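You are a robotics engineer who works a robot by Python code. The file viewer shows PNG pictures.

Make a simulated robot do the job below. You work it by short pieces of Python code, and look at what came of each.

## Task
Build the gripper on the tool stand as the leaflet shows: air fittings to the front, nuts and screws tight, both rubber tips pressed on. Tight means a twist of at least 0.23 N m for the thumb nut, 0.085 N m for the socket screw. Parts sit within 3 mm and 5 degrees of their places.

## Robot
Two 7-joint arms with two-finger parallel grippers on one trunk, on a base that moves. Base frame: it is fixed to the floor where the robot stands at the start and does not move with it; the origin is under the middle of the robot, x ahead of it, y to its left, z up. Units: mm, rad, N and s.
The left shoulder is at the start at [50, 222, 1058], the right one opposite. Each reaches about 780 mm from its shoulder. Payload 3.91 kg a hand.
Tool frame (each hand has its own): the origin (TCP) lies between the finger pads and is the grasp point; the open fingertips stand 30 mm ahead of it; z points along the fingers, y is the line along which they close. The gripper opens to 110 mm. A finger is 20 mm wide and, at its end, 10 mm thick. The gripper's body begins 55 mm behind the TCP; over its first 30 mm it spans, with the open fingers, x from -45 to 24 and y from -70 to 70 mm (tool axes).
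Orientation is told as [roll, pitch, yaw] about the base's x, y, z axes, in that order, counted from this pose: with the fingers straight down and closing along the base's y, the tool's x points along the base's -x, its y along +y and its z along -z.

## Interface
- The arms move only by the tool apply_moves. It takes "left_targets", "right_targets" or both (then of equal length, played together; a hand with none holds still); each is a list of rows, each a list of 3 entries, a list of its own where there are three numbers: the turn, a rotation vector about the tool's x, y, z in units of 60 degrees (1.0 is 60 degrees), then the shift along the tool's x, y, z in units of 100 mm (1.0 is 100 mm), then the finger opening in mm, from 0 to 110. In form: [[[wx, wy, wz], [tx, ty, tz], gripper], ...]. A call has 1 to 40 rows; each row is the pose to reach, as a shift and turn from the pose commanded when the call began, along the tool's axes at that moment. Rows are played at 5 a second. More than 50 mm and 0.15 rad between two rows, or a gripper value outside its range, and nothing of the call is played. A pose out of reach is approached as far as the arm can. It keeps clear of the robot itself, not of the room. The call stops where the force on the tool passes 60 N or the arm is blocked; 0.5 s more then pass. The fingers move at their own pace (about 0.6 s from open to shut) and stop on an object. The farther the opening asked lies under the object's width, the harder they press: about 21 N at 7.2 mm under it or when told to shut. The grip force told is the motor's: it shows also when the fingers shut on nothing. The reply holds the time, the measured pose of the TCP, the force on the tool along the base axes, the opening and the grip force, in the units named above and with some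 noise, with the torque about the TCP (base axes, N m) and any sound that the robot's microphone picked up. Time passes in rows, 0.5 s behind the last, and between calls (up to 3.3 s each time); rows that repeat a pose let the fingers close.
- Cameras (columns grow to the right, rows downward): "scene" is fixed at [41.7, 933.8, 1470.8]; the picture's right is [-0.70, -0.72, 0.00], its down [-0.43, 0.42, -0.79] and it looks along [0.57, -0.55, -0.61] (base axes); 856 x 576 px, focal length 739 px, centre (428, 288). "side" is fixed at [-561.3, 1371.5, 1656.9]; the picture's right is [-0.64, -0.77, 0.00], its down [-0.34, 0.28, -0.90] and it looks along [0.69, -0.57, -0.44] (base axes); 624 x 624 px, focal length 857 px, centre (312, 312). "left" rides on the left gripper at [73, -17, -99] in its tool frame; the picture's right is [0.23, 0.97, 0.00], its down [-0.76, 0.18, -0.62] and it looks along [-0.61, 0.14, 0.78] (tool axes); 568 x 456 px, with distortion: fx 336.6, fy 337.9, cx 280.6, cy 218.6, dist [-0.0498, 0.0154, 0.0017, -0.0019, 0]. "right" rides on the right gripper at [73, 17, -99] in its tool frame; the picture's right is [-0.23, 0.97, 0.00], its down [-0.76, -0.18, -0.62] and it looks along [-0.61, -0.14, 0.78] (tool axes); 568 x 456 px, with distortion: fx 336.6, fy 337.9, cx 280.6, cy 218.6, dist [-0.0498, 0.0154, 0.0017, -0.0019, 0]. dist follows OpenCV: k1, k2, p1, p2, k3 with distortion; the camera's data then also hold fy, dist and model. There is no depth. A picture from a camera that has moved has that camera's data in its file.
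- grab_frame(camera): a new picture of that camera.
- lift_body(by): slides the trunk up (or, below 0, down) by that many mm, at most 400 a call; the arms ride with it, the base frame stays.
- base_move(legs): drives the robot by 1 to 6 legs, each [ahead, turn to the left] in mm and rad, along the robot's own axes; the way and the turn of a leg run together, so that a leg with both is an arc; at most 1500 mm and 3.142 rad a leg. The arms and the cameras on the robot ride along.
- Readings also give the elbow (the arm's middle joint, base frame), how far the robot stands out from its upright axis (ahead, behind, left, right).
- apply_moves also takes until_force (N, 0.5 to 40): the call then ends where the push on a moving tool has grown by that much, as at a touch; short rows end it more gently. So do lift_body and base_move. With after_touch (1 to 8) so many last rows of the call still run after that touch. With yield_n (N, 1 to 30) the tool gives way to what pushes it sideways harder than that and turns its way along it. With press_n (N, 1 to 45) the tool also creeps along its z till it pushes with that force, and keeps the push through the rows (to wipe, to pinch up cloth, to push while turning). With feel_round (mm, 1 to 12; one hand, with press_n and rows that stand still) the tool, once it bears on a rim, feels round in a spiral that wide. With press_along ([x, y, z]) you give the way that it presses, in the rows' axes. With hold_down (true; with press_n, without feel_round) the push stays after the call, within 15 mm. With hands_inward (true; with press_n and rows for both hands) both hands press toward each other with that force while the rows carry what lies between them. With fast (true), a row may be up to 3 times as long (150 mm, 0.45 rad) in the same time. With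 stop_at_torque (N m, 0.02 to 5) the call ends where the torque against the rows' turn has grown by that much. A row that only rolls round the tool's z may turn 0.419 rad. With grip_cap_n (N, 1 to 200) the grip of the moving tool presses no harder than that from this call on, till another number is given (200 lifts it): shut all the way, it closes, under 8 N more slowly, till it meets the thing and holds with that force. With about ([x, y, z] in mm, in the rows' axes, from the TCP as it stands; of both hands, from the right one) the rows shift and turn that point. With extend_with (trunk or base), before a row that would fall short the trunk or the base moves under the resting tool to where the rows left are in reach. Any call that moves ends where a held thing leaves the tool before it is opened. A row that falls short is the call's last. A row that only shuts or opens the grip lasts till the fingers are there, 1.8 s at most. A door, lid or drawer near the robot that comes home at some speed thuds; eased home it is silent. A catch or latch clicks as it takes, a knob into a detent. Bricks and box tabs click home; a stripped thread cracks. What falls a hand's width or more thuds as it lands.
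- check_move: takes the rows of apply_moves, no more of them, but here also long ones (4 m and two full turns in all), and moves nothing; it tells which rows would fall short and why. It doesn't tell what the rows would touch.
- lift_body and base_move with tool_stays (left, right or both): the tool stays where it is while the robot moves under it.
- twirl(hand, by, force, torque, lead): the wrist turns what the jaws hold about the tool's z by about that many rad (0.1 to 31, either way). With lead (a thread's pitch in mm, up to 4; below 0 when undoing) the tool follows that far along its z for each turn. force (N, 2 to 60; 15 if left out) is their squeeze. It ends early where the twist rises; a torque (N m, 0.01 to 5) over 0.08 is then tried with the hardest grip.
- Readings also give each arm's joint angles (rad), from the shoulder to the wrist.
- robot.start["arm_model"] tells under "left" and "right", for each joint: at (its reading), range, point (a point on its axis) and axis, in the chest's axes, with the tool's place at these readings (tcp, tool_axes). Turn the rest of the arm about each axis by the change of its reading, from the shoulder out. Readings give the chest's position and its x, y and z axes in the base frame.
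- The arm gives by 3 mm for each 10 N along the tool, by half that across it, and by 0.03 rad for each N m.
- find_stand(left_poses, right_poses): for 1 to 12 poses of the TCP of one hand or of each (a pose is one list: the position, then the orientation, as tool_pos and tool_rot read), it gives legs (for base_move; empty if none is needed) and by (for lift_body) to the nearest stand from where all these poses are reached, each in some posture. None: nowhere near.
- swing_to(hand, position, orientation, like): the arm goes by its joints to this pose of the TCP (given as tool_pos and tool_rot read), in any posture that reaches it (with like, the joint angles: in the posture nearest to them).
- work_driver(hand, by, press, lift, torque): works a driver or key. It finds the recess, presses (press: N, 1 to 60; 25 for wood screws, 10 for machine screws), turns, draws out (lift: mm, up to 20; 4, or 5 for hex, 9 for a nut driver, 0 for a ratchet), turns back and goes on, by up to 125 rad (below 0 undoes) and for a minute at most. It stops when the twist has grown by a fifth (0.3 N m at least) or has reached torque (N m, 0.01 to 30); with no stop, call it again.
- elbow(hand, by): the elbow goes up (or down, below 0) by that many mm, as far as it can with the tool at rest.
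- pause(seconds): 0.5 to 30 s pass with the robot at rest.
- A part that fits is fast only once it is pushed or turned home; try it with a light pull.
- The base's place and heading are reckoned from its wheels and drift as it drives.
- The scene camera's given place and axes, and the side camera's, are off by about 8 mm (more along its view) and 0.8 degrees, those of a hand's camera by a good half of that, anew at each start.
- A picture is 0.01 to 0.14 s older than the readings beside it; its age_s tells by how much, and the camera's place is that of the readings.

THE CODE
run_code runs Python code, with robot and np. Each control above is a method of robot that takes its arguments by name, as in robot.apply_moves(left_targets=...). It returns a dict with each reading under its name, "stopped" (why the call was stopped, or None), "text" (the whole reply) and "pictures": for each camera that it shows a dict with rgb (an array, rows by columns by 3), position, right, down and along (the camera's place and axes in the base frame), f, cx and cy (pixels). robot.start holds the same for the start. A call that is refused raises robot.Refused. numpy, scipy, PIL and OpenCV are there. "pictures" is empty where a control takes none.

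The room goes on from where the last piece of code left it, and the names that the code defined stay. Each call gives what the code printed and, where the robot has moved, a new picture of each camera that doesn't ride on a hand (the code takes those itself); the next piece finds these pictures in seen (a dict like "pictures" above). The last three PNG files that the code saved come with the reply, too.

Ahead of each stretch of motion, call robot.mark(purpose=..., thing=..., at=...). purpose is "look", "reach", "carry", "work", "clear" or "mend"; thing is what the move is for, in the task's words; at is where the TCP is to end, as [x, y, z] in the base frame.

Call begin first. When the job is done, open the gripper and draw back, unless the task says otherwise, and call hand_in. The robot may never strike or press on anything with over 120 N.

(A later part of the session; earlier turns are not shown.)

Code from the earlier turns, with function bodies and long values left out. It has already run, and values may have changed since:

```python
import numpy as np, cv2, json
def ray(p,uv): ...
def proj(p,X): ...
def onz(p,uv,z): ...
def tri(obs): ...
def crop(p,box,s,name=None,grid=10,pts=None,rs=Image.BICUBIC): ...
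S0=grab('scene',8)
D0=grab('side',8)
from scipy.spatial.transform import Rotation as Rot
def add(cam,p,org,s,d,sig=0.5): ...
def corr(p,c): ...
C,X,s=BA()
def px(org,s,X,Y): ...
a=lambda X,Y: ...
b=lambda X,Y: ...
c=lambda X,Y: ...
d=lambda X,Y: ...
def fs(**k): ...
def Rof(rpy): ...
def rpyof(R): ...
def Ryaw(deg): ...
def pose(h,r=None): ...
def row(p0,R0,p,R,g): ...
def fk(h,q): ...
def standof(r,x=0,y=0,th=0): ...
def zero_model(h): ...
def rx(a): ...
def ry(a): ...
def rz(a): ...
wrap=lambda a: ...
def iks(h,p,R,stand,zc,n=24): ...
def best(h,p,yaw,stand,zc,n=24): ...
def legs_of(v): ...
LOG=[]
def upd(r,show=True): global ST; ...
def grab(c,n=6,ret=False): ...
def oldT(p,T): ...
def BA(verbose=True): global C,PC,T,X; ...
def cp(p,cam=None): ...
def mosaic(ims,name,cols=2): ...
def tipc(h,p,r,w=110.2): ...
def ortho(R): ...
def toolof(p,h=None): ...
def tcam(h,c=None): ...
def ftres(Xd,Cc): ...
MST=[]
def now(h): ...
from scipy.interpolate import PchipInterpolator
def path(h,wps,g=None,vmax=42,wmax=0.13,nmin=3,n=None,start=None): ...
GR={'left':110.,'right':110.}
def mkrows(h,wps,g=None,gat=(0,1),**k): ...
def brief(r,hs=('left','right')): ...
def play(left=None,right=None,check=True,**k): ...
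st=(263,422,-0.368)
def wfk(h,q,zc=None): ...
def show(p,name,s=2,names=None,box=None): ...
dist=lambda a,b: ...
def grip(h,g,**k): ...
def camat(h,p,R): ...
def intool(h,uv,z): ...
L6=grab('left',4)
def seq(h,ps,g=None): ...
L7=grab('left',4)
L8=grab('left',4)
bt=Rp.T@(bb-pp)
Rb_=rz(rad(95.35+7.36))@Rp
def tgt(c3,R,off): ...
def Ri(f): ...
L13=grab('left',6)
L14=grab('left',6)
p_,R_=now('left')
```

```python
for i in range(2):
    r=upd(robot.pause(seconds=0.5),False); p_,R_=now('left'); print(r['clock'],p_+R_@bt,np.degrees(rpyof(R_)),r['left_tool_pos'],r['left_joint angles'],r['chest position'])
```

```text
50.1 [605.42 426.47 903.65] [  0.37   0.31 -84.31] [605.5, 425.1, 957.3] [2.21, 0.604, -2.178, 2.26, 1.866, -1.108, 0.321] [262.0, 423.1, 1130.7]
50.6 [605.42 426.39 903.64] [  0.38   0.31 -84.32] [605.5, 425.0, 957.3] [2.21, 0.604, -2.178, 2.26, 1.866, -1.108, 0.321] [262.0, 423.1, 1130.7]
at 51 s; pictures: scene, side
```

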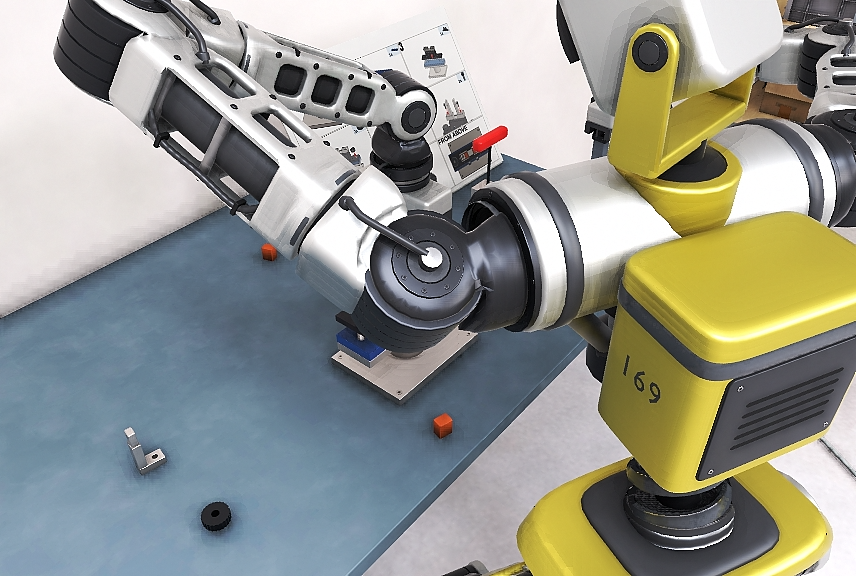

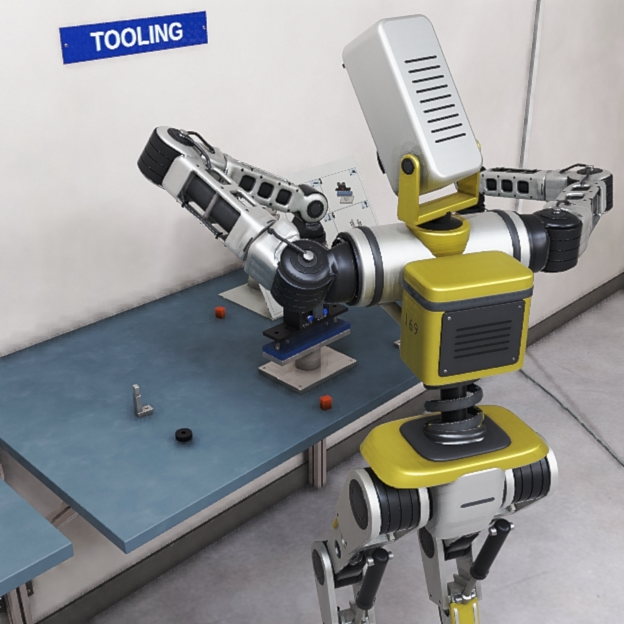

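```python
zs_=[903.3,902.7,902,901,900,898.5,897,895,892,889,886]
ys_=[425.7,425.1]+[424.9]*9
r=play(left=seq('left',[(tgt([604.95,y,z],Rb_,bt),Rb_) for y,z in zip(ys_,zs_)]),until_force=5)
p_,R_=now('left'); print(p_+R_@bt)
L15=grab('left',6); crop(L15,(230,0,420,120),8,'a.png',10,proj(cp(L15),[[599.8,478.1,883.5],[599.8,478.1,876]]))
```

```text
t 53.2 stopped: None
  > left joints allow a turn about the tool's z of: [3.316, -2.793]
left [604.19 421.62 940.15] [  0.46   0.23 -84.37] F [0.0, -0.9, -5.5] M [-0.02, -0.02, 0.04] w 45.7 gf 21.1 q [ 2.17  0.58 -2.2   2.26  1.81 -1.07  0.36] zc 1130.7
[604.7  422.16 885.98]
at 53 s; pictures: scene, side, a.png
```

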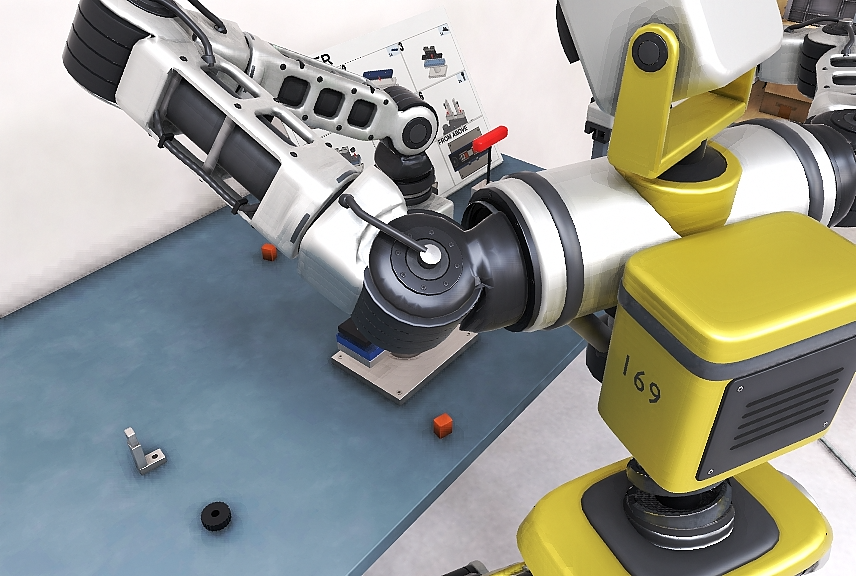

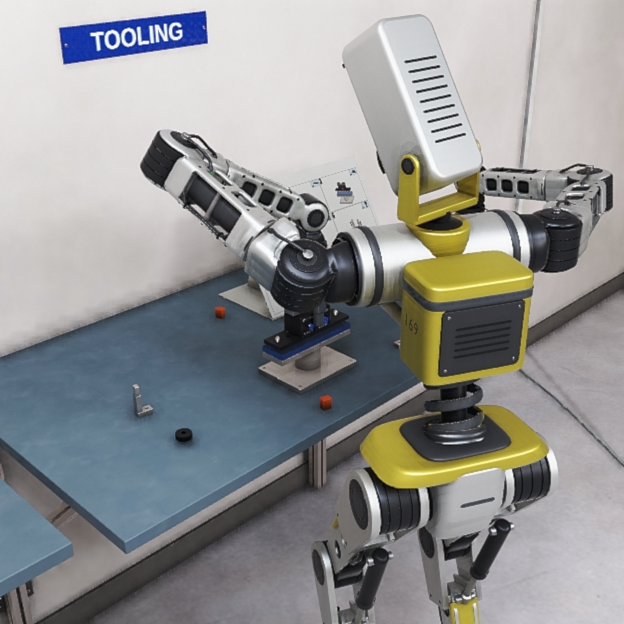

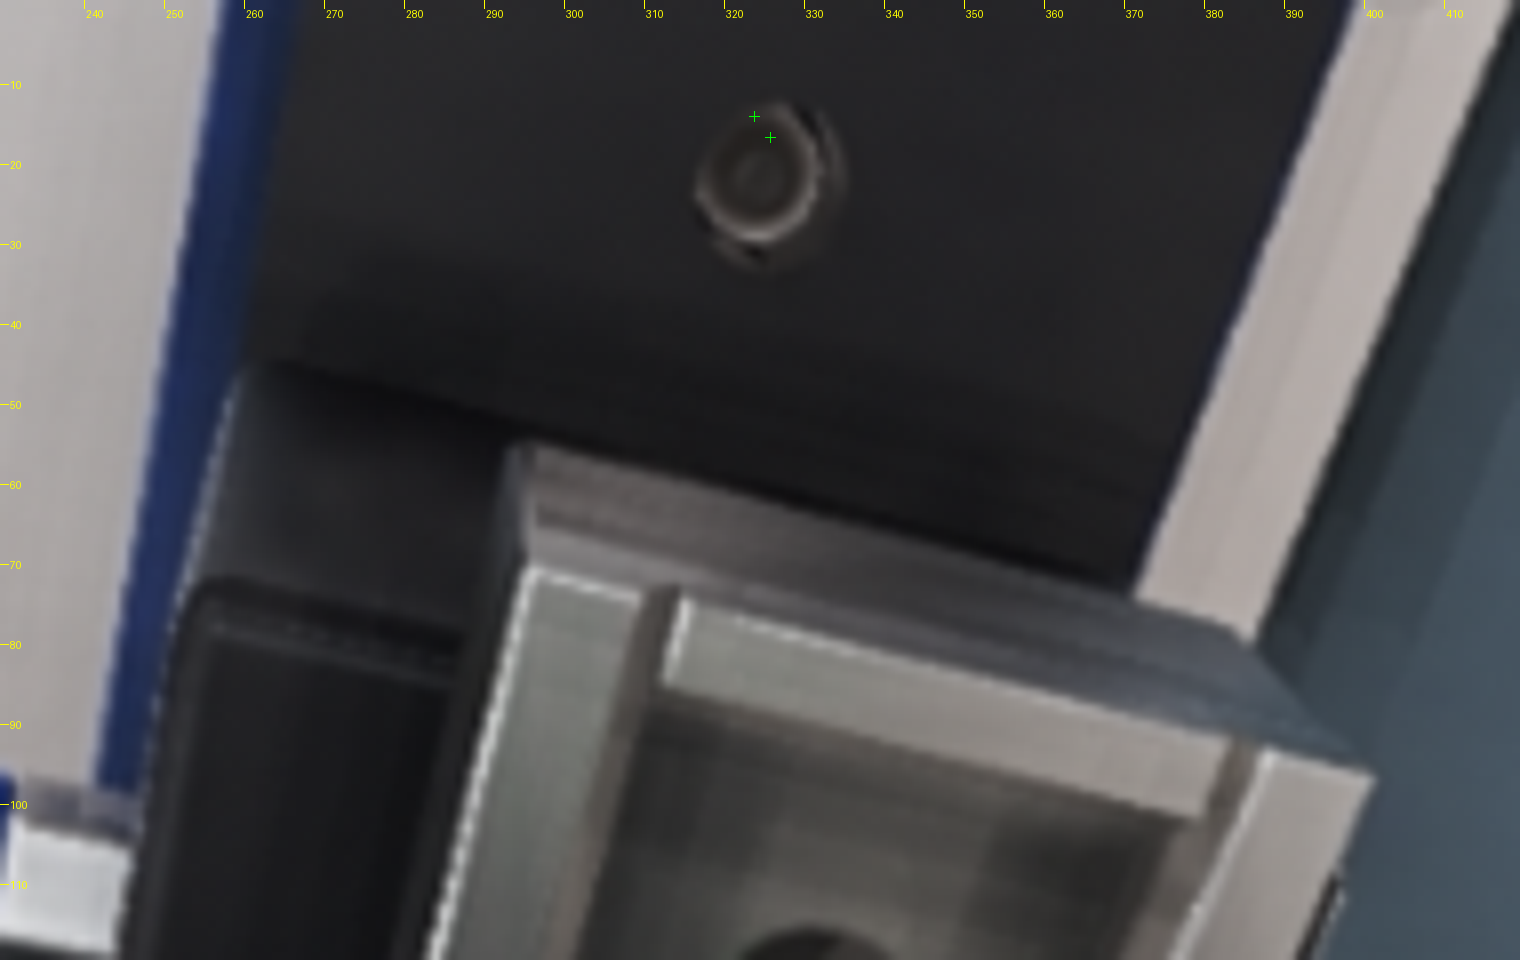

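```python
ims=[]
for P_ in (L6,L7,L8,L13,L14,L15):
    u,v=proj(cp(P_),[823.1,347.9,800]); ims.append(crop(P_,(int(u)-18,int(v)-15,int(u)+18,int(v)+21),12,None,10,[(u,v)]))
    print(toolof(P_)[0],(round(u,1),round(v,1)),proj(cp(P_),[823.1,348.9,800])-[u,v])
mosaic(ims,'a.png',3)
print([x for x in LOG[-1].split('\n') if x.startswith(('clock','left_tool','chest','robot x','left_joint','right_tool_pos'))])
```

```text
[606.02 425.57 938.65] (np.float64(474.4), np.float64(242.4)) [ 0.68 -0.73]
[604.97 423.04 921.79] (np.float64(485.2), np.float64(253.7)) [ 0.73 -0.74]
[606.03 422.98 899.63] (np.float64(496.3), np.float64(273.8)) [ 0.8  -0.75]
[603.43 428.42 963.67] (np.float64(464.4), np.float64(231.5)) [ 0.61 -0.71]
[605.01 420.19 958.58] (np.float64(471.2), np.float64(228.4)) [ 0.63 -0.74]
[604.19 421.62 940.15] (np.float64(476.3), np.float64(240.6)) [ 0.68 -0.74]
['clock: 53.2', 'left_tool_pos: [603.2, 424.3, 939.7]', 'left_tool_rot: [0.006, 0.002, -1.474]', 'left_joint angles: [2.166, 0.581, -2.201, 2.26, 1.806, -1.073, 0.356]', 'right_tool_pos: [627.7, -64.2, 899.6]', 'robot x, y, heading: [263.4, 419.4, -0.369]', 'chest position: [262.1, 423.1, 1130.7]', 'chest axes: [[0.9333, -0.3591, -0.0004], [0.3591, 0.9333, -0.0002], [0.0004, 0.0, 1.0]]']
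at 53 s; pictures: a.png
```

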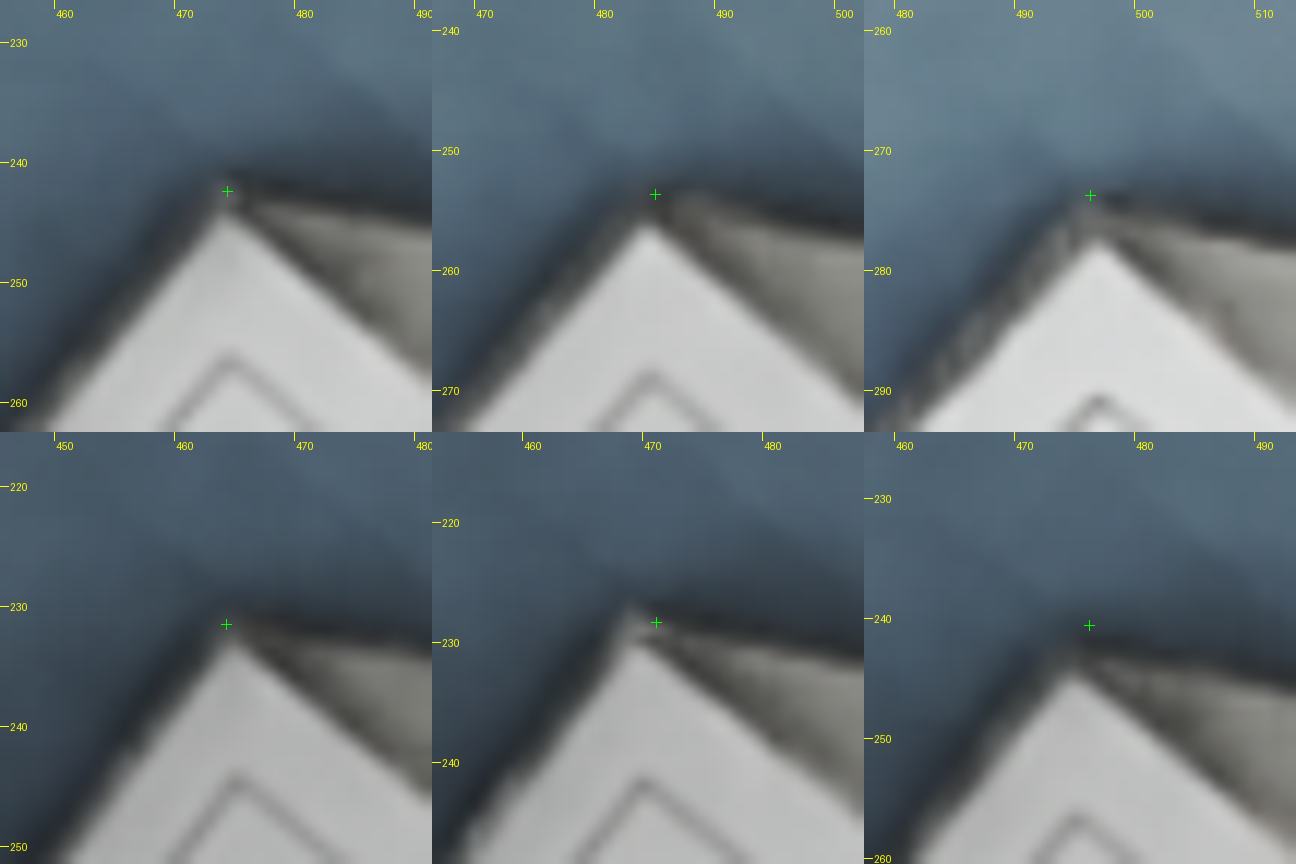

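```python
def rel(h,ds,g=None,R=None):
    """rows from base-frame shifts relative to the commanded pose"""
    R0=now(h)[1] if R is None else R
    return [[[0,0,0],list(map(float,R0.T@np.array(d_,float)/100)),float(GR[h] if g is None else g)] for d_ in ds]
r=play(left=rel('left',[(0,0,-z) for z in(1.5,3,4.5,6,7.5,9,10,11,12,13,14,15)],R=Rb_),until_force=10)
p_,R_=now('left'); print(p_+R_@bt,r['left_tool_pos'])
L16=grab('left',6); D2=grab('side',6); S2=grab('scene',4)
mosaic([crop(L16,(230,0,420,120),4,None,10),crop(D2,(255,300,360,385),7,None),crop(S2,(325,305,405,385),8,None)],'a.png',2)
```

```text
t 55.8 stopped: stopped in row 11 (left hand): the force on the tool changed by as much as was asked; the commanded pose now lies on the row's line, as far along as the tool got
  > left joints allow a turn about the tool's z of: [3.316, -2.793]
  > stopped in row 11 (left hand): the force on the tool changed by as much as was asked; the commanded pose now lies on the row's line, as far along as the tool got
left [605.04 421.17 931.28] [  0.34   0.26 -84.32] F [0.3, 0.2, -5.7] M [0.0, 0.04, 0.01] w 45.7 gf 21.3 q [ 2.15  0.57 -2.21  2.25  1.78 -1.06  0.37] zc 1130.6
[605.44 421.73 877.1 ] [603.8, 423.3, 932.4]
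at 56 s; pictures: scene, side, a.png
```

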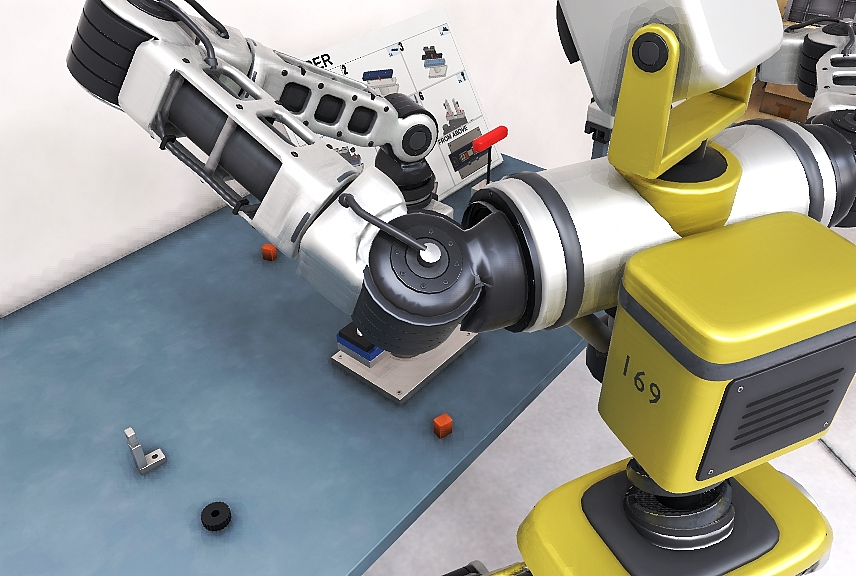

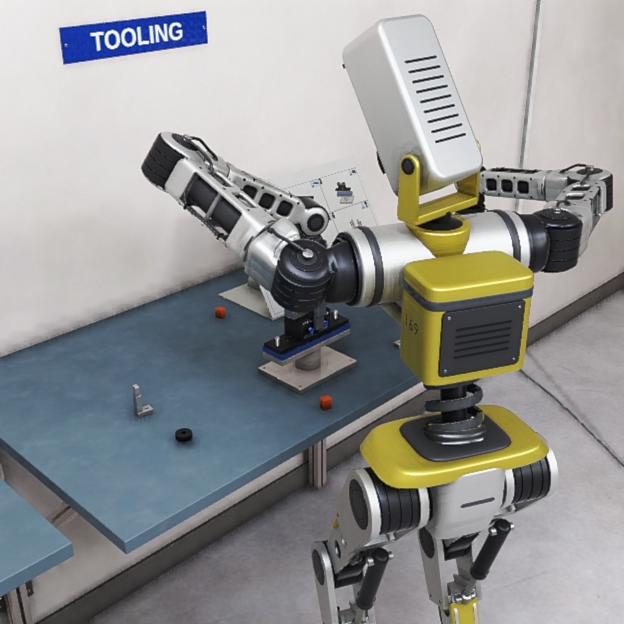

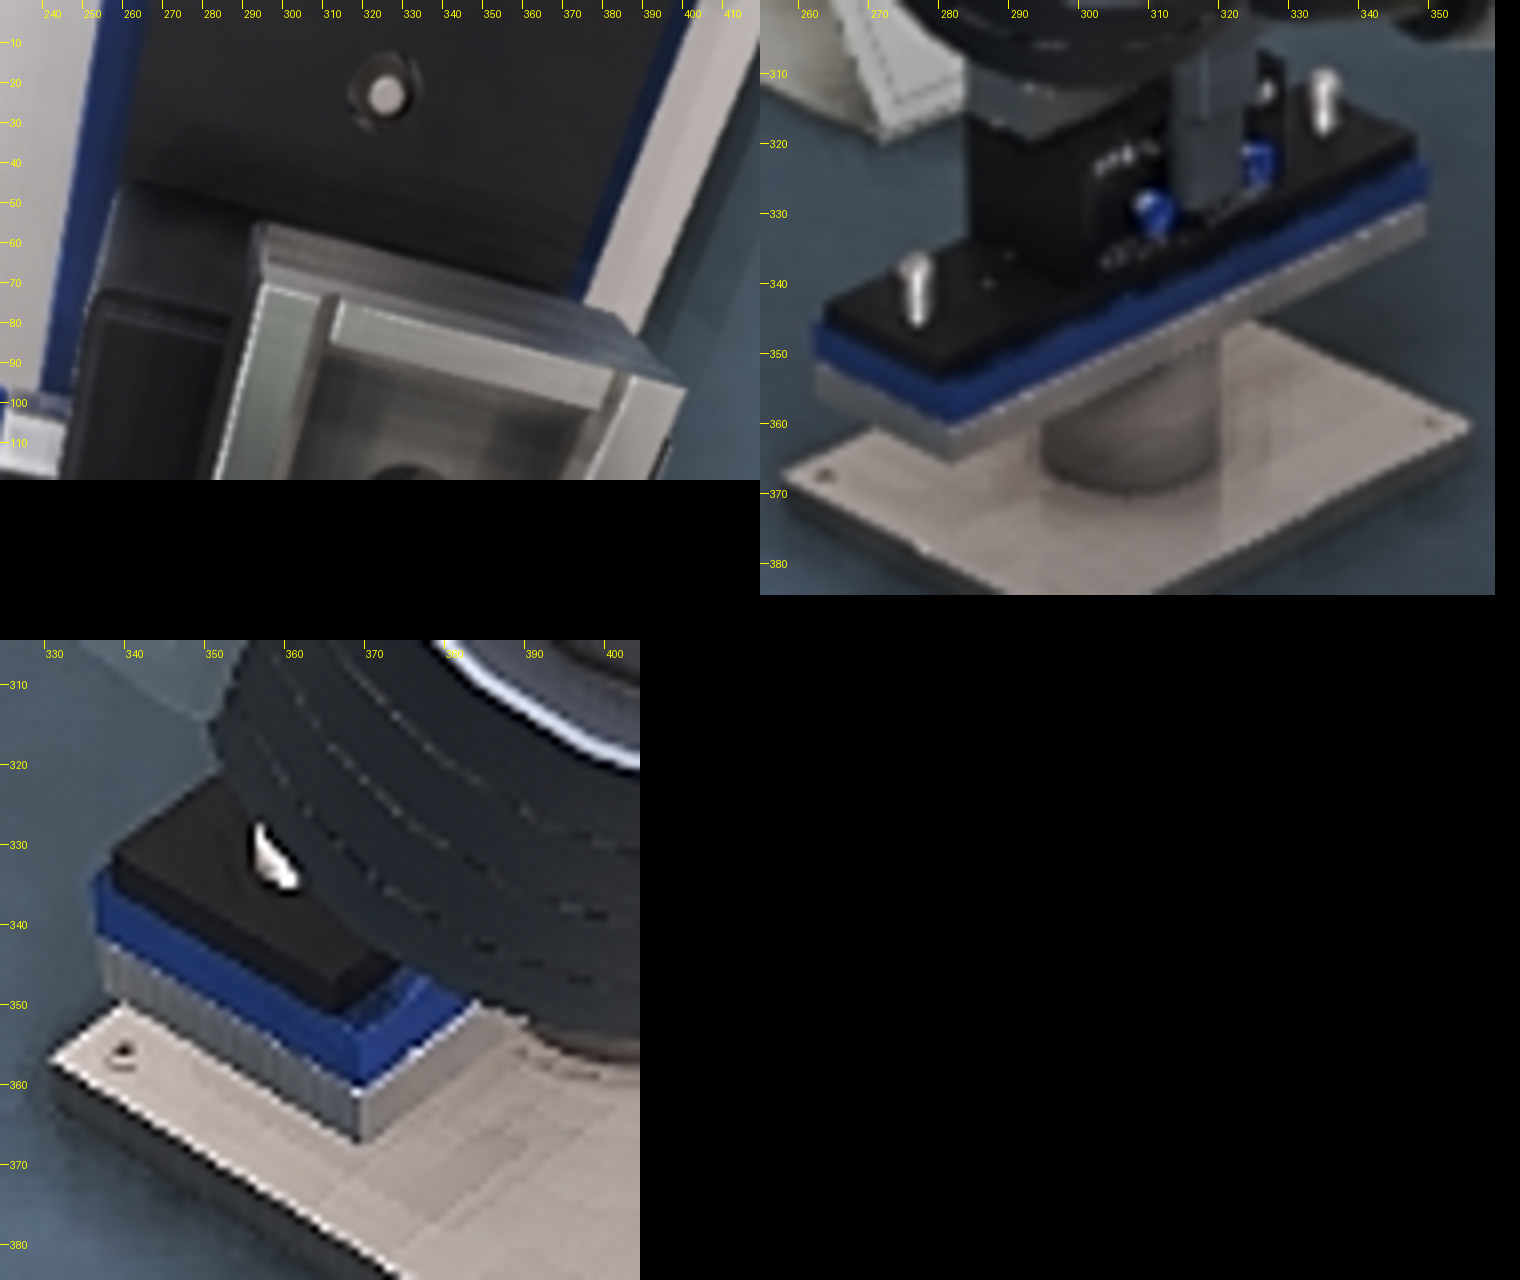

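```python
robot.mark(purpose='clear',thing='gripper body',at=[606,455,1005])
rows_=rel('left',[(0,0,-0.5)],g=62,R=Rb_)+rel('left',[(0,0,1),(0,0,14),(0,2,36),(0,12,58),(1,24,70),(1,30,74),(1,31,75)],g=66,R=Rb_)
r=play(left=rows_); print(r['left_tool_pos'])
L17=grab('left',6); L17['rd']=(r['left_tool_pos'],r['left_tool_rot'])
show(L17,'a.png',3,['stL','stR','pNR','qNR','pFR','qFR','pNL','pFL','qFL'])
S=cp(S0); D=cp(D0)
print('spine',tri([(S,(680,528)),(D,(455,433))]))
print('hip disc L',[onz(D,px((300,380),4,232,497),z) for z in(680,700,720)])
print('knee disc L',[onz(D,px((300,380),4,72,747),z) for z in(440,480,520)])
```

```text
t 58.0 stopped: None
  > left joints allow a turn about the tool's z of: [3.316, -2.967]
left [ 604.54  453.48 1007.37] [  0.38   0.2  -84.31] F [1.0, -0.3, 0.8] M [-0.02, 0.0, -0.02] w 65.8 gf 0.1 q [ 2.33  0.75 -2.12  2.3   1.99 -1.25  0.23] zc 1130.6
[603.0, 453.2, 1006.3]
spine (array([186.32, 466.19, 876.48]), [3.6, 3.6])
hip disc L [array([334.41, 532.63, 680.  ]), array([316.28, 549.83, 700.  ]), array([298.15, 567.02, 720.  ])]
knee disc L [array([458.98, 520.72, 440.  ]), array([425.77, 548.72, 480.  ]), array([392.57, 576.72, 520.  ])]
at 58 s; pictures: scene, side, a.png
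```

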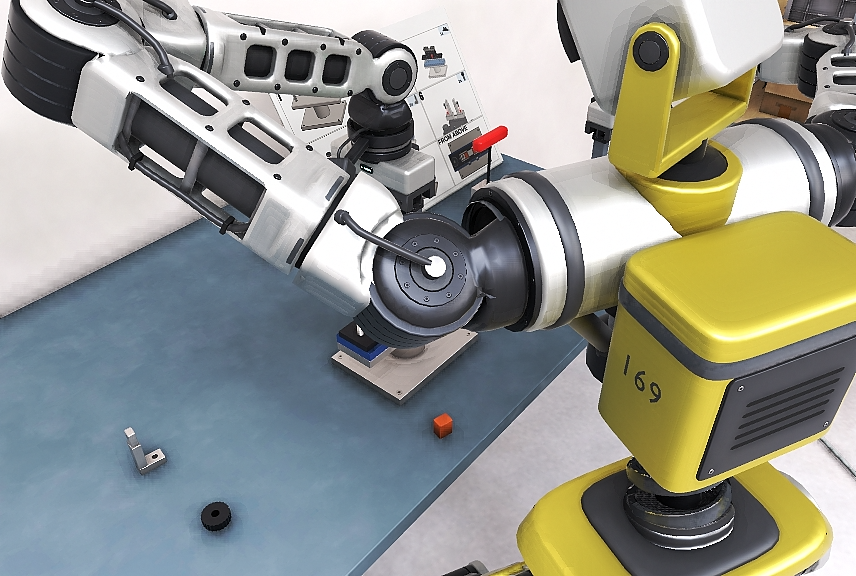

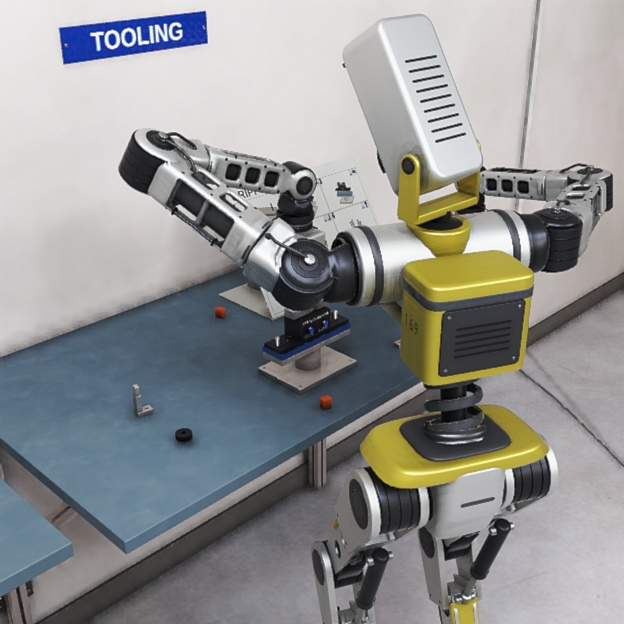

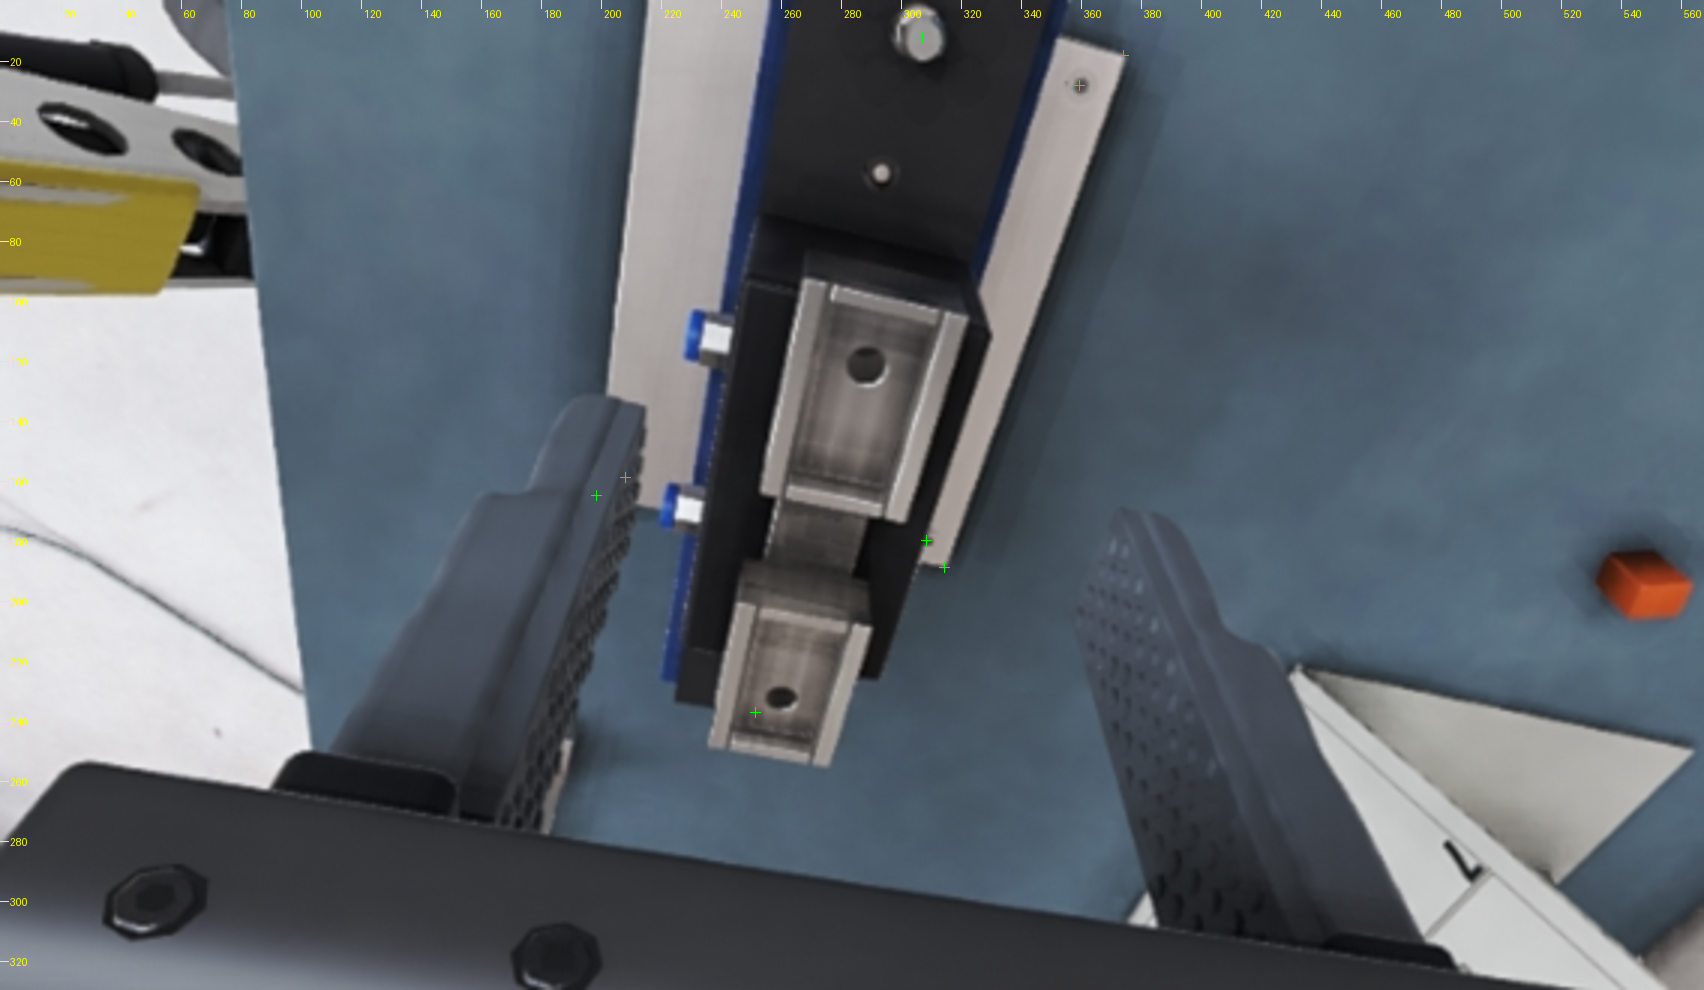

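```python
PN,PR=0.9,0.002
add('left',L17,(0,0),3,dict(stL=(922.5,39),pFL=(1125,56),qFL=(1080.5,86),pFR=(944,566),t2=(1657,599)),0.4)
add('left',L16,(0,0),1,dict())
s=BA(); print('; '.join(f'{k} {X[k]}' for k in X if k[0] not in'jgb' or k in('bA','j1FL','jh1','gh')))
ZT=X['bA'][2]-12; print('table',ZT)
q=cp(L17); dz=X['sNR'][2]+12-ZT; zj=X['j1FL'][2]+dz; zf=X['jh1'][2]+dz; print(zj,zf)
JL=np.array([onz(q,px((0,0),3,*v),zj) for v in[(804,278),(968,316),(761,492),(906,522)]]); JR=np.array([onz(q,px((0,0),3,*v),zj) for v in[(737,602),(872,626),(708,747),(829,767)]])
HL=onz(q,px((0,0),3,866,366.5),zf); HR=onz(q,px((0,0),3,781,698),zf)
print(JL,JR,JL.mean(0),JR.mean(0),HL,HR,(HL+HR)/2,np.linalg.norm(HL-HR),np.degrees(np.arctan2(*(HL-HR)[[1,0]])))
def onx(h,uv,x):
    o,d_=ray(tcam(h),uv); return o+d_*(x-o[0])/d_[0]
print('finger',[onx('left',px((0,0),3,*v),9.7) for v in[(395,372),(333,448),(275,456),(185,570),(35,700)]],[onx('left',px((0,0),3,*v),9.7) for v in[(1315,565),(1375,662),(1422,679),(1620,965)]])
def bestq(h,p,yaw,zc,f=lambda q:q[1]<1.5):
    o=[t for t in iks(h,p,Ryaw(yaw),st,zc,120) if f(t[1]) and t[1][5]<0 and t[2][2]>930]
    return max(o,key=lambda t:t[0]) if o else None
for zc in(1185,1235):
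  for h,p_,yw in[('left',(553,748,830),-20),('left',(597,505,915),-85),('left',(672,770,860),-5),('left',(602,450,1000),5),('left',(913,425,835),-65),('right',(612,345,915),95),('right',(601,461,1095),95),('right',(767,79,1010),95),('right',(470,492,835),30)]:
    t=bestq(h,p_,yw,zc); print(zc,h,p_,None if t is None else (round(t[0],2),t[1].round(2).tolist(),round(t[2][2])))
```

```text
cost 49.8 589 T [ 5.1  -6.87] -0.47
scene [-2.22 -6.92 13.46] [-0.21  0.05  0.27] sd [2.13 2.03 1.78] [0.15 0.15 0.14]
side [ 0.71  0.68 -5.57] [-0.25 -0.23  0.06] sd [3.49 3.28 3.08] [0.15 0.16 0.15]
left [-3.04 -1.97  3.52] [-0.05 -0.29 -0.1 ] sd [0.3  0.31 0.32] [0.11 0.09 0.07]
right [-2.8  -1.02 -1.91] [0.35 0.03 0.33] sd [0.4  0.46 0.35] [0.16 0.13 0.09]
bA [714.99 627.87 809.04]; f1hole [671.82 753.64 807.4 ]; f1top [673.21 769.65 860.74]; f2hole [554.69 216.36 807.42]; f2top [554.96 200.07 860.69]; gh [871.6  563.42 806.24]; j1FL [940.34 567.73 868.38]; jh1 [913.89 557.87 864.23]; kFL [786.22  98.83 842.43]; kNL [746.39  96.27 842.43]; kNR [749.73  56.73 842.43]; kc [767.98  77.71 842.43]; n1 [553.54 747.9  812.79]; n2 [628.18 -69.09 812.83]; pFL [657.23 509.91 809.2 ]; pFR [672.37 350.48 809.31]; pNL [537.68 498.33 809.3 ]; pNR [553.22 339.59 809.21]; qFL [649.6  499.94 809.33]; qFR [662.54 358.36 809.3 ]; qNL [548.53 490.36 809.32]; qNR [561.05 349.25 809.36]; sFL [623.52 521.81 863.95]; sFR [641.26 333.23 864.01]; sNL [568.43 516.5  863.95]; sNR [586.55 328.01 863.99]; sc1 [541.65 132.71 819.2 ]; sc2 [546.21  82.89 819.18]; stL [597.72 504.54 900.39]; stR [612.5  345.11 900.53]; t1 [471.29 491.72 819.89]; t2 [913.01 425.87 819.83]; wFL [557.43 159.27 807.78]; wFR [566.73  59.62 807.78]; wNL [521.71 156.11 807.78]; wNR [530.74  56.66 807.76]
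table 797.0408402451285
947.3234033654866 943.177250645882
[[587.28 473.   947.32]
 [613.2  475.64 947.32]
 [591.18 435.36 947.32]
 [617.23 437.82 947.32]] [[593.29 411.38 947.32]
 [619.25 414.22 947.32]
 [597.15 373.21 947.32]
 [623.21 375.79 947.32]] [602.22 455.45 947.32] [608.22 393.65 947.32] [601.54 461.13 943.18] [608.73 387.71 943.18] [605.13 424.42 943.18] 73.77452259442184 95.58717888411081
finger [array([  9.7 , -64.13,  24.58]), array([  9.7 , -63.68,   4.26]), array([  9.7 , -68.21,   0.51]), array([  9.7 , -66.89, -20.64]), array([  9.7 , -68.86, -38.82])] [array([ 9.7 , 62.61, 25.26]), array([ 9.7 , 62.24,  3.16]), array([ 9.7 , 68.22,  1.5 ]), array([  9.7 ,  69.03, -40.11])]
1185 left (553, 748, 830) (np.float64(0.19), [-0.91, 0.56, 0.65, 2.32, 0.83, -1.61, 0.01], 1022)
1185 left (597, 505, 915) (np.float64(0.1), [2.04, 0.84, -2.46, 2.41, 1.38, -0.99, 0.38], 1265)
1185 left (672, 770, 860) (np.float64(0.44), [-0.7, 1.01, 0.57, 2.0, 1.11, -1.56, 0.37], 1061)
1185 left (602, 450, 1000) (np.float64(0.18), [2.34, 0.6, -2.37, 2.33, 1.87, -0.96, 1.84], 1350)
1185 left (913, 425, 835) (np.float64(0.45), [1.4, 0.23, -2.08, 0.48, 2.0, -1.18, -0.56], 1127)
1185 right (612, 345, 915) (np.float64(0.51), [1.4, 0.1, -1.66, 1.69, 1.39, -1.49, -0.42], 1133)
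1185 right (601, 461, 1095) (np.float64(0.16), [1.95, -0.25, -1.58, 1.44, 1.95, -1.52, -0.35], 1291)
1185 right (767, 79, 1010) (np.float64(0.57), [1.77, 0.23, -2.0, 0.85, 1.97, -1.42, -1.48], 1234)
1185 right (470, 492, 835) (np.float64(0.17), [0.71, -0.23, -1.62, 1.72, 0.75, -1.82, 0.97], 968)
1235 left (553, 748, 830) (np.float64(0.32), [-0.77, 0.38, 0.57, 2.19, 0.64, -1.6, -0.17], 1027)
1235 left (597, 505, 915) (np.float64(0.18), [1.77, 0.86, -2.37, 2.33, 1.19, -1.02, 0.42], 1262)
1235 left (672, 770, 860) (np.float64(0.54), [-0.62, 0.96, 0.4, 1.9, 1.01, -1.46, 0.34], 1091)
1235 left (602, 450, 1000) (np.float64(0.19), [2.1, 0.63, -2.33, 2.32, 1.62, -0.98, 1.96], 1349)
1235 left (913, 425, 835) None
1235 right (612, 345, 915) (np.float64(0.5), [1.25, 0.1, -1.66, 1.63, 1.24, -1.47, -0.46], 1139)
1235 right (601, 461, 1095) (np.float64(0.15), [1.77, -0.25, -1.58, 1.48, 1.77, -1.53, -0.3], 1292)
1235 right (767, 79, 1010) (np.float64(0.63), [1.64, 0.24, -1.91, 0.84, 1.84, -1.38, -1.46], 1249)
1235 right (470, 492, 835) (np.float64(0.21), [0.52, -0.19, -1.58, 1.61, 0.53, -1.77, 0.8], 985)
at 58 s; pictures: none, as the robot has not moved
```

```python
robot.mark(purpose='reach',thing='left thumb nut',at=[553,748,890])
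r=upd(robot.lift_body(by=55,tool_stays='right'),False); brief(r)
def path(h,wps,g=None,vmax=42,wmax=0.13,nmin=3,n=None,start=None):
    p0,R0=start or now(h)
    Ps=[p0]+[np.array(w[0],float) for w in wps]; Rs=[R0]+[Ryaw(w[1]) if np.isscalar(w[1]) else w[1] for w in wps]
    E=np.array([rpyof(R) for R in Rs]); E[:,2]=np.unwrap(E[:,2]); V=np.c_[np.array(Ps),E]
    seg=[max(np.linalg.norm(Ps[i+1]-Ps[i])/vmax,np.linalg.norm(E[i+1]-E[i])/wmax,1e-3) for i in range(len(wps))]
    sk=np.r_[0,np.cumsum(seg)]; f=PchipInterpolator(sk,V,axis=0)
    u=np.linspace(0,sk[-1],400); W=f(u)
    ds_=np.maximum(np.linalg.norm(np.diff(W[:,:3],axis=0),axis=1)/vmax,np.linalg.norm(np.diff(W[:,3:],axis=0),axis=1)/wmax)+1e-9
    L=np.r_[0,np.cumsum(ds_)]; N=n or max(nmin,int(np.ceil(L[-1]+2.9)))
    k=np.arange(N); vel=np.minimum(np.minimum((k+0.7)/2.0,((N-k-0.4)/3.4)**1.7),1); tt=np.cumsum(vel)/vel.sum()
    W=f(np.interp(tt*L[-1],L,u))
    return (p0,R0),[(w[:3],Rof(w[3:])) for w in W]
for via in ([640,580,1010],[660,620,980]):
    rl=mkrows('left',[(via,-65),([570,735,920],-45),([553.5,748,885],-42),([553.5,748,830],-42)],g=50); print(len(rl),robot.check_move(left_targets=rl)['text'])
```

```text
t 59.5 stopped: None
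left [ 604.87  452.69 1061.05] [  0.3    0.35 -84.38] F [0.1, 0.5, -0.1] M [0.0, -0.03, -0.01] w 65.8 gf 0.1 q [ 2.34  0.75 -2.12  2.3   2.   -1.25  0.22] zc 1184.2
right [625.6  -64.06 898.06] [-0.09 -0.03 -0.16] F [0.1, -0.6, -0.2] M [0.02, 0.02, 0.0] w 60.1 gf 0.2 q [ 1.48  0.85 -1.76  1.33  1.57 -1.31  0.11] zc 1184.2
14 every row is in reach
14 every row is in reach
at 60 s; pictures: scene, side
```

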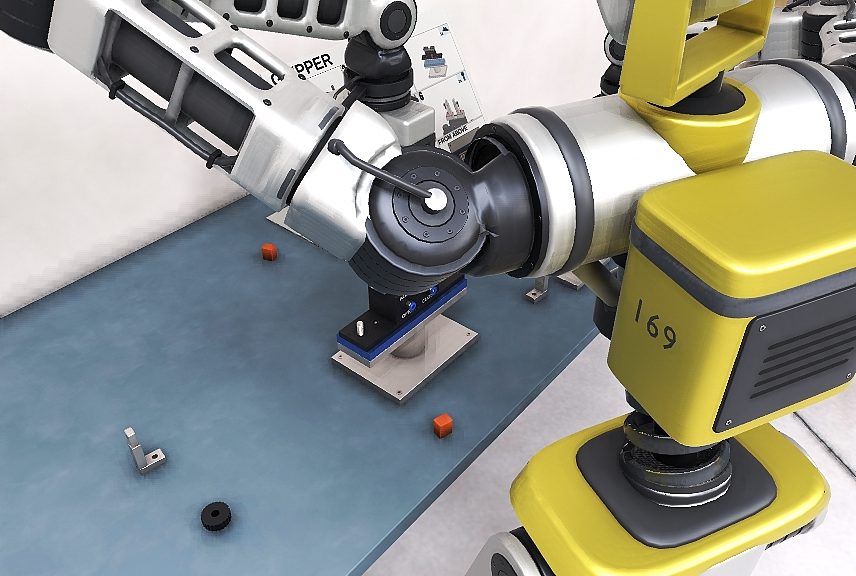

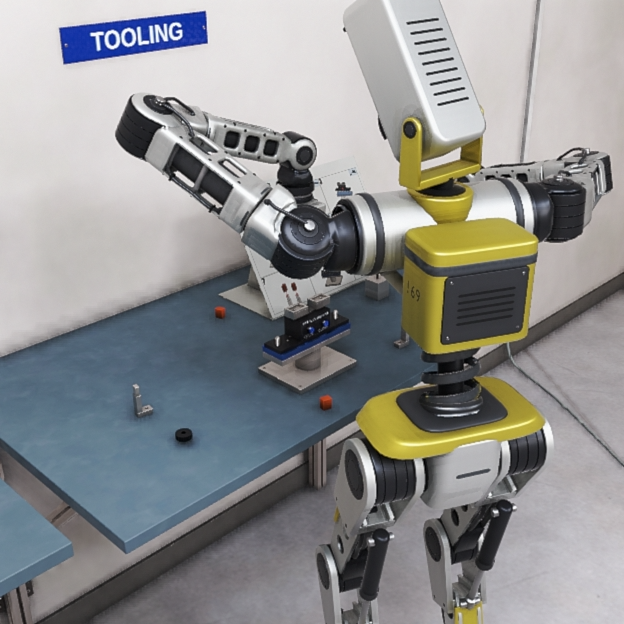

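```python
L18=grab('left',6)
camnow=lambda h:toolof(robot.grab_frame(camera=h)['pictures'][h],h)
def now(h):
    p1,R1_=camnow(h); p2,R2_=pose(h)
    return (p1+p2)/2,R1_@Rot.from_rotvec(Rot.from_matrix(R1_.T@R2_).as_rotvec()/2).as_matrix()
play(left=mkrows('left',[([625,590,1005],-65),([565,738,915],-45),([553.5,748,880],-42)],g=50))
L19=grab('left',6)
mosaic([show(L18,None,2,['stL','stR','pNR','qNR','pFR','qFR','pNL','pFL','qFL',HL,HR,'t2','f2top']),show(L19,None,2,['n1','f1top','f1hole','stL','pFL','qFL','qNL'])],'a.png',1)
```

```text
t 62.3 stopped: None
  > left joints allow a turn about the tool's z of: [2.967, -3.316]
left [555.06 749.17 880.45] [  0.09  -0.24 -42.1 ] F [-0.3, 0.1, 0.1] M [-0.01, 0.0, 0.03] w 49.5 gf 0.0 q [ 1.84  2.29 -2.24  2.42  1.1  -1.41 -0.13] zc 1185.6
at 62 s; pictures: scene, side, a.png
```

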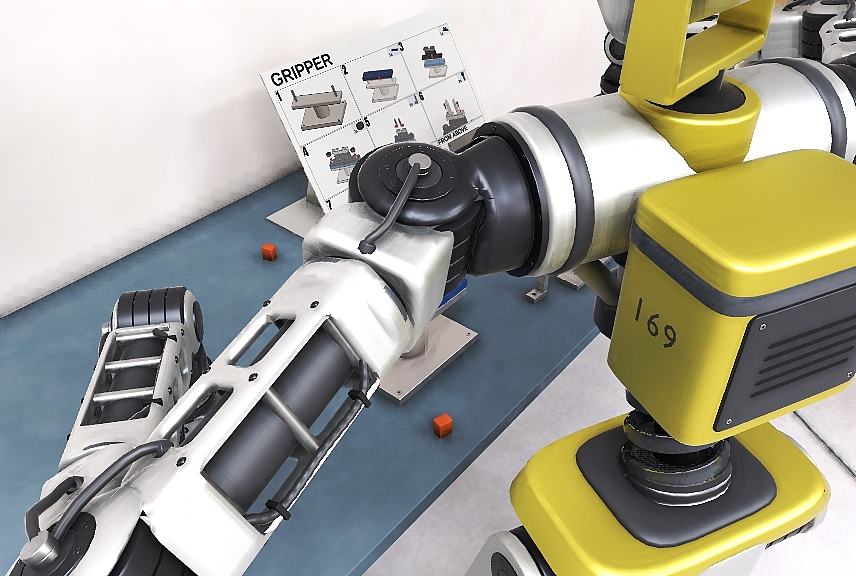

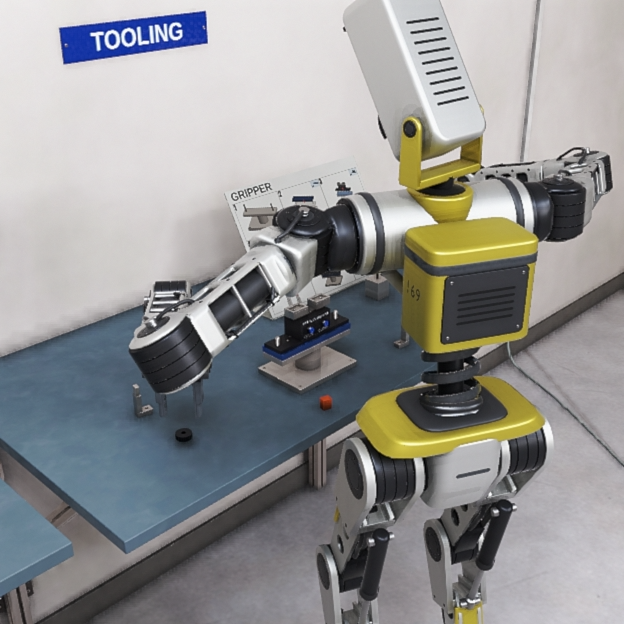

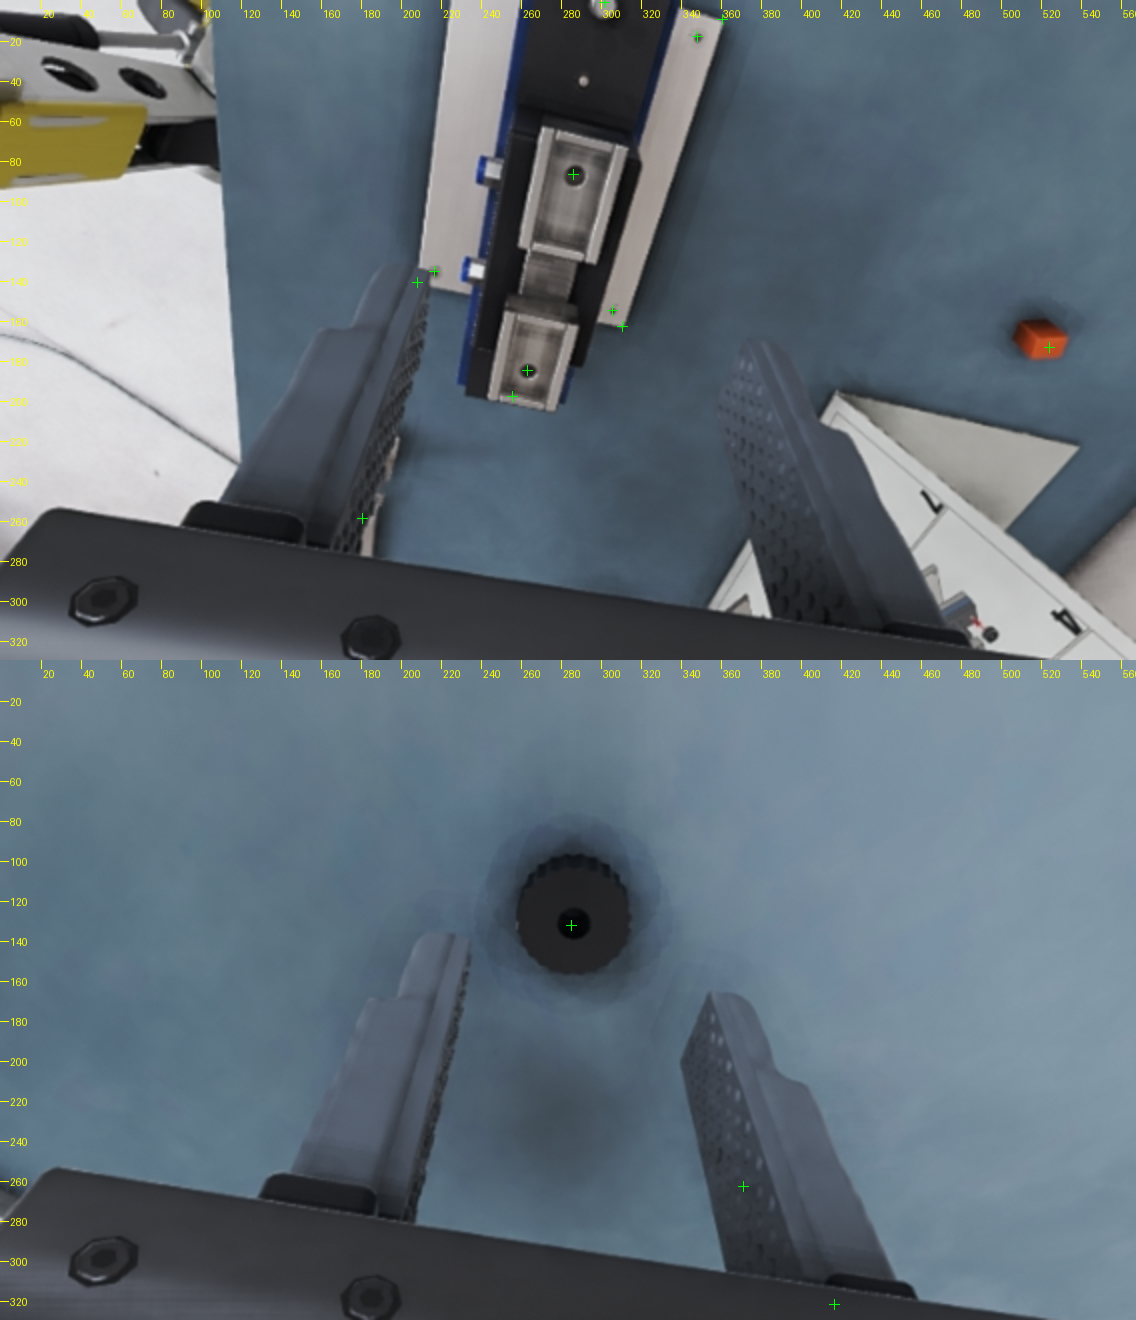

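```python
def blob(p,uv,r,dark=True):
    g=p['rgb'].astype(float).mean(2); u,v=uv
    for it in range(4):
        yy,xx=np.mgrid[0:g.shape[0],0:g.shape[1]]; d_=np.hypot(xx-u,yy-v)
        gi=np.median(g[d_<0.5*r]); go=np.median(g[(d_>1.35*r)&(d_<1.7*r)])
        w=np.clip(((g-go)/(gi-go)-0.25)/0.5,0,1)*(d_<1.4*r); u,v=(w*xx).sum()/w.sum(),(w*yy).sum()/w.sum()
    return np.array([u,v]),np.sqrt(w.sum()/np.pi)
def seen_at(p,uv,z,h=None):
    """place of a point of known height, in the frame of the present pose estimate"""
    h=h or p['cam']; pt,Rt=now(h); return onz(camat(h,pt,Rt),uv,z)
R3=grab('right',6); uv,rr=blob(R3,proj(cp(R3),X['n2']),7); n2=seen_at(R3,uv,812.8); print(uv,rr,n2)
uv1,rr=blob(L19,proj(cp(L19),X['n1']),8); n1=seen_at(L19,uv1,812.8); print(uv1,rr,n1)
robot.mark(purpose='reach',thing='right thumb nut',at=[float(n2[0]),float(n2[1]),831.5])
play(right=mkrows('right',[([n2[0],n2[1],862],12),([n2[0],n2[1],831.5],22)],g=42,vmax=25))
R4=grab('right',6)
pt,Rt=now('right'); uv,rr=blob(R4,proj(camat('right',pt,Rt),[n2[0],n2[1],812.8]),9); print(uv,rr,intool('right',uv,pt[2]-812.8))
crop(R4,(180,100,400,280),4,'a.png',20,[uv])
```

```text
[277.31 127.62] 7.027360666920532 [628.   -68.48 812.8 ]
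[286.5  131.58] 7.837756168578267 [553.49 748.35 812.8 ]
t 63.9 stopped: None
  > right joints allow a turn about the tool's z of: [3.316, -2.618]
right [628.32 -68.04 829.47] [-0.09  0.01 21.91] F [-0.2, 0.8, 0.1] M [0.01, 0.0, 0.0] w 41.9 gf 0.0 q [ 1.34  0.78 -1.76  1.19  1.54 -1.18 -0.32] zc 1185.6
[285.44 189.39] 9.43015505983844 [ 0.34 -0.07 16.67]
at 64 s; pictures: scene, side, a.png
```

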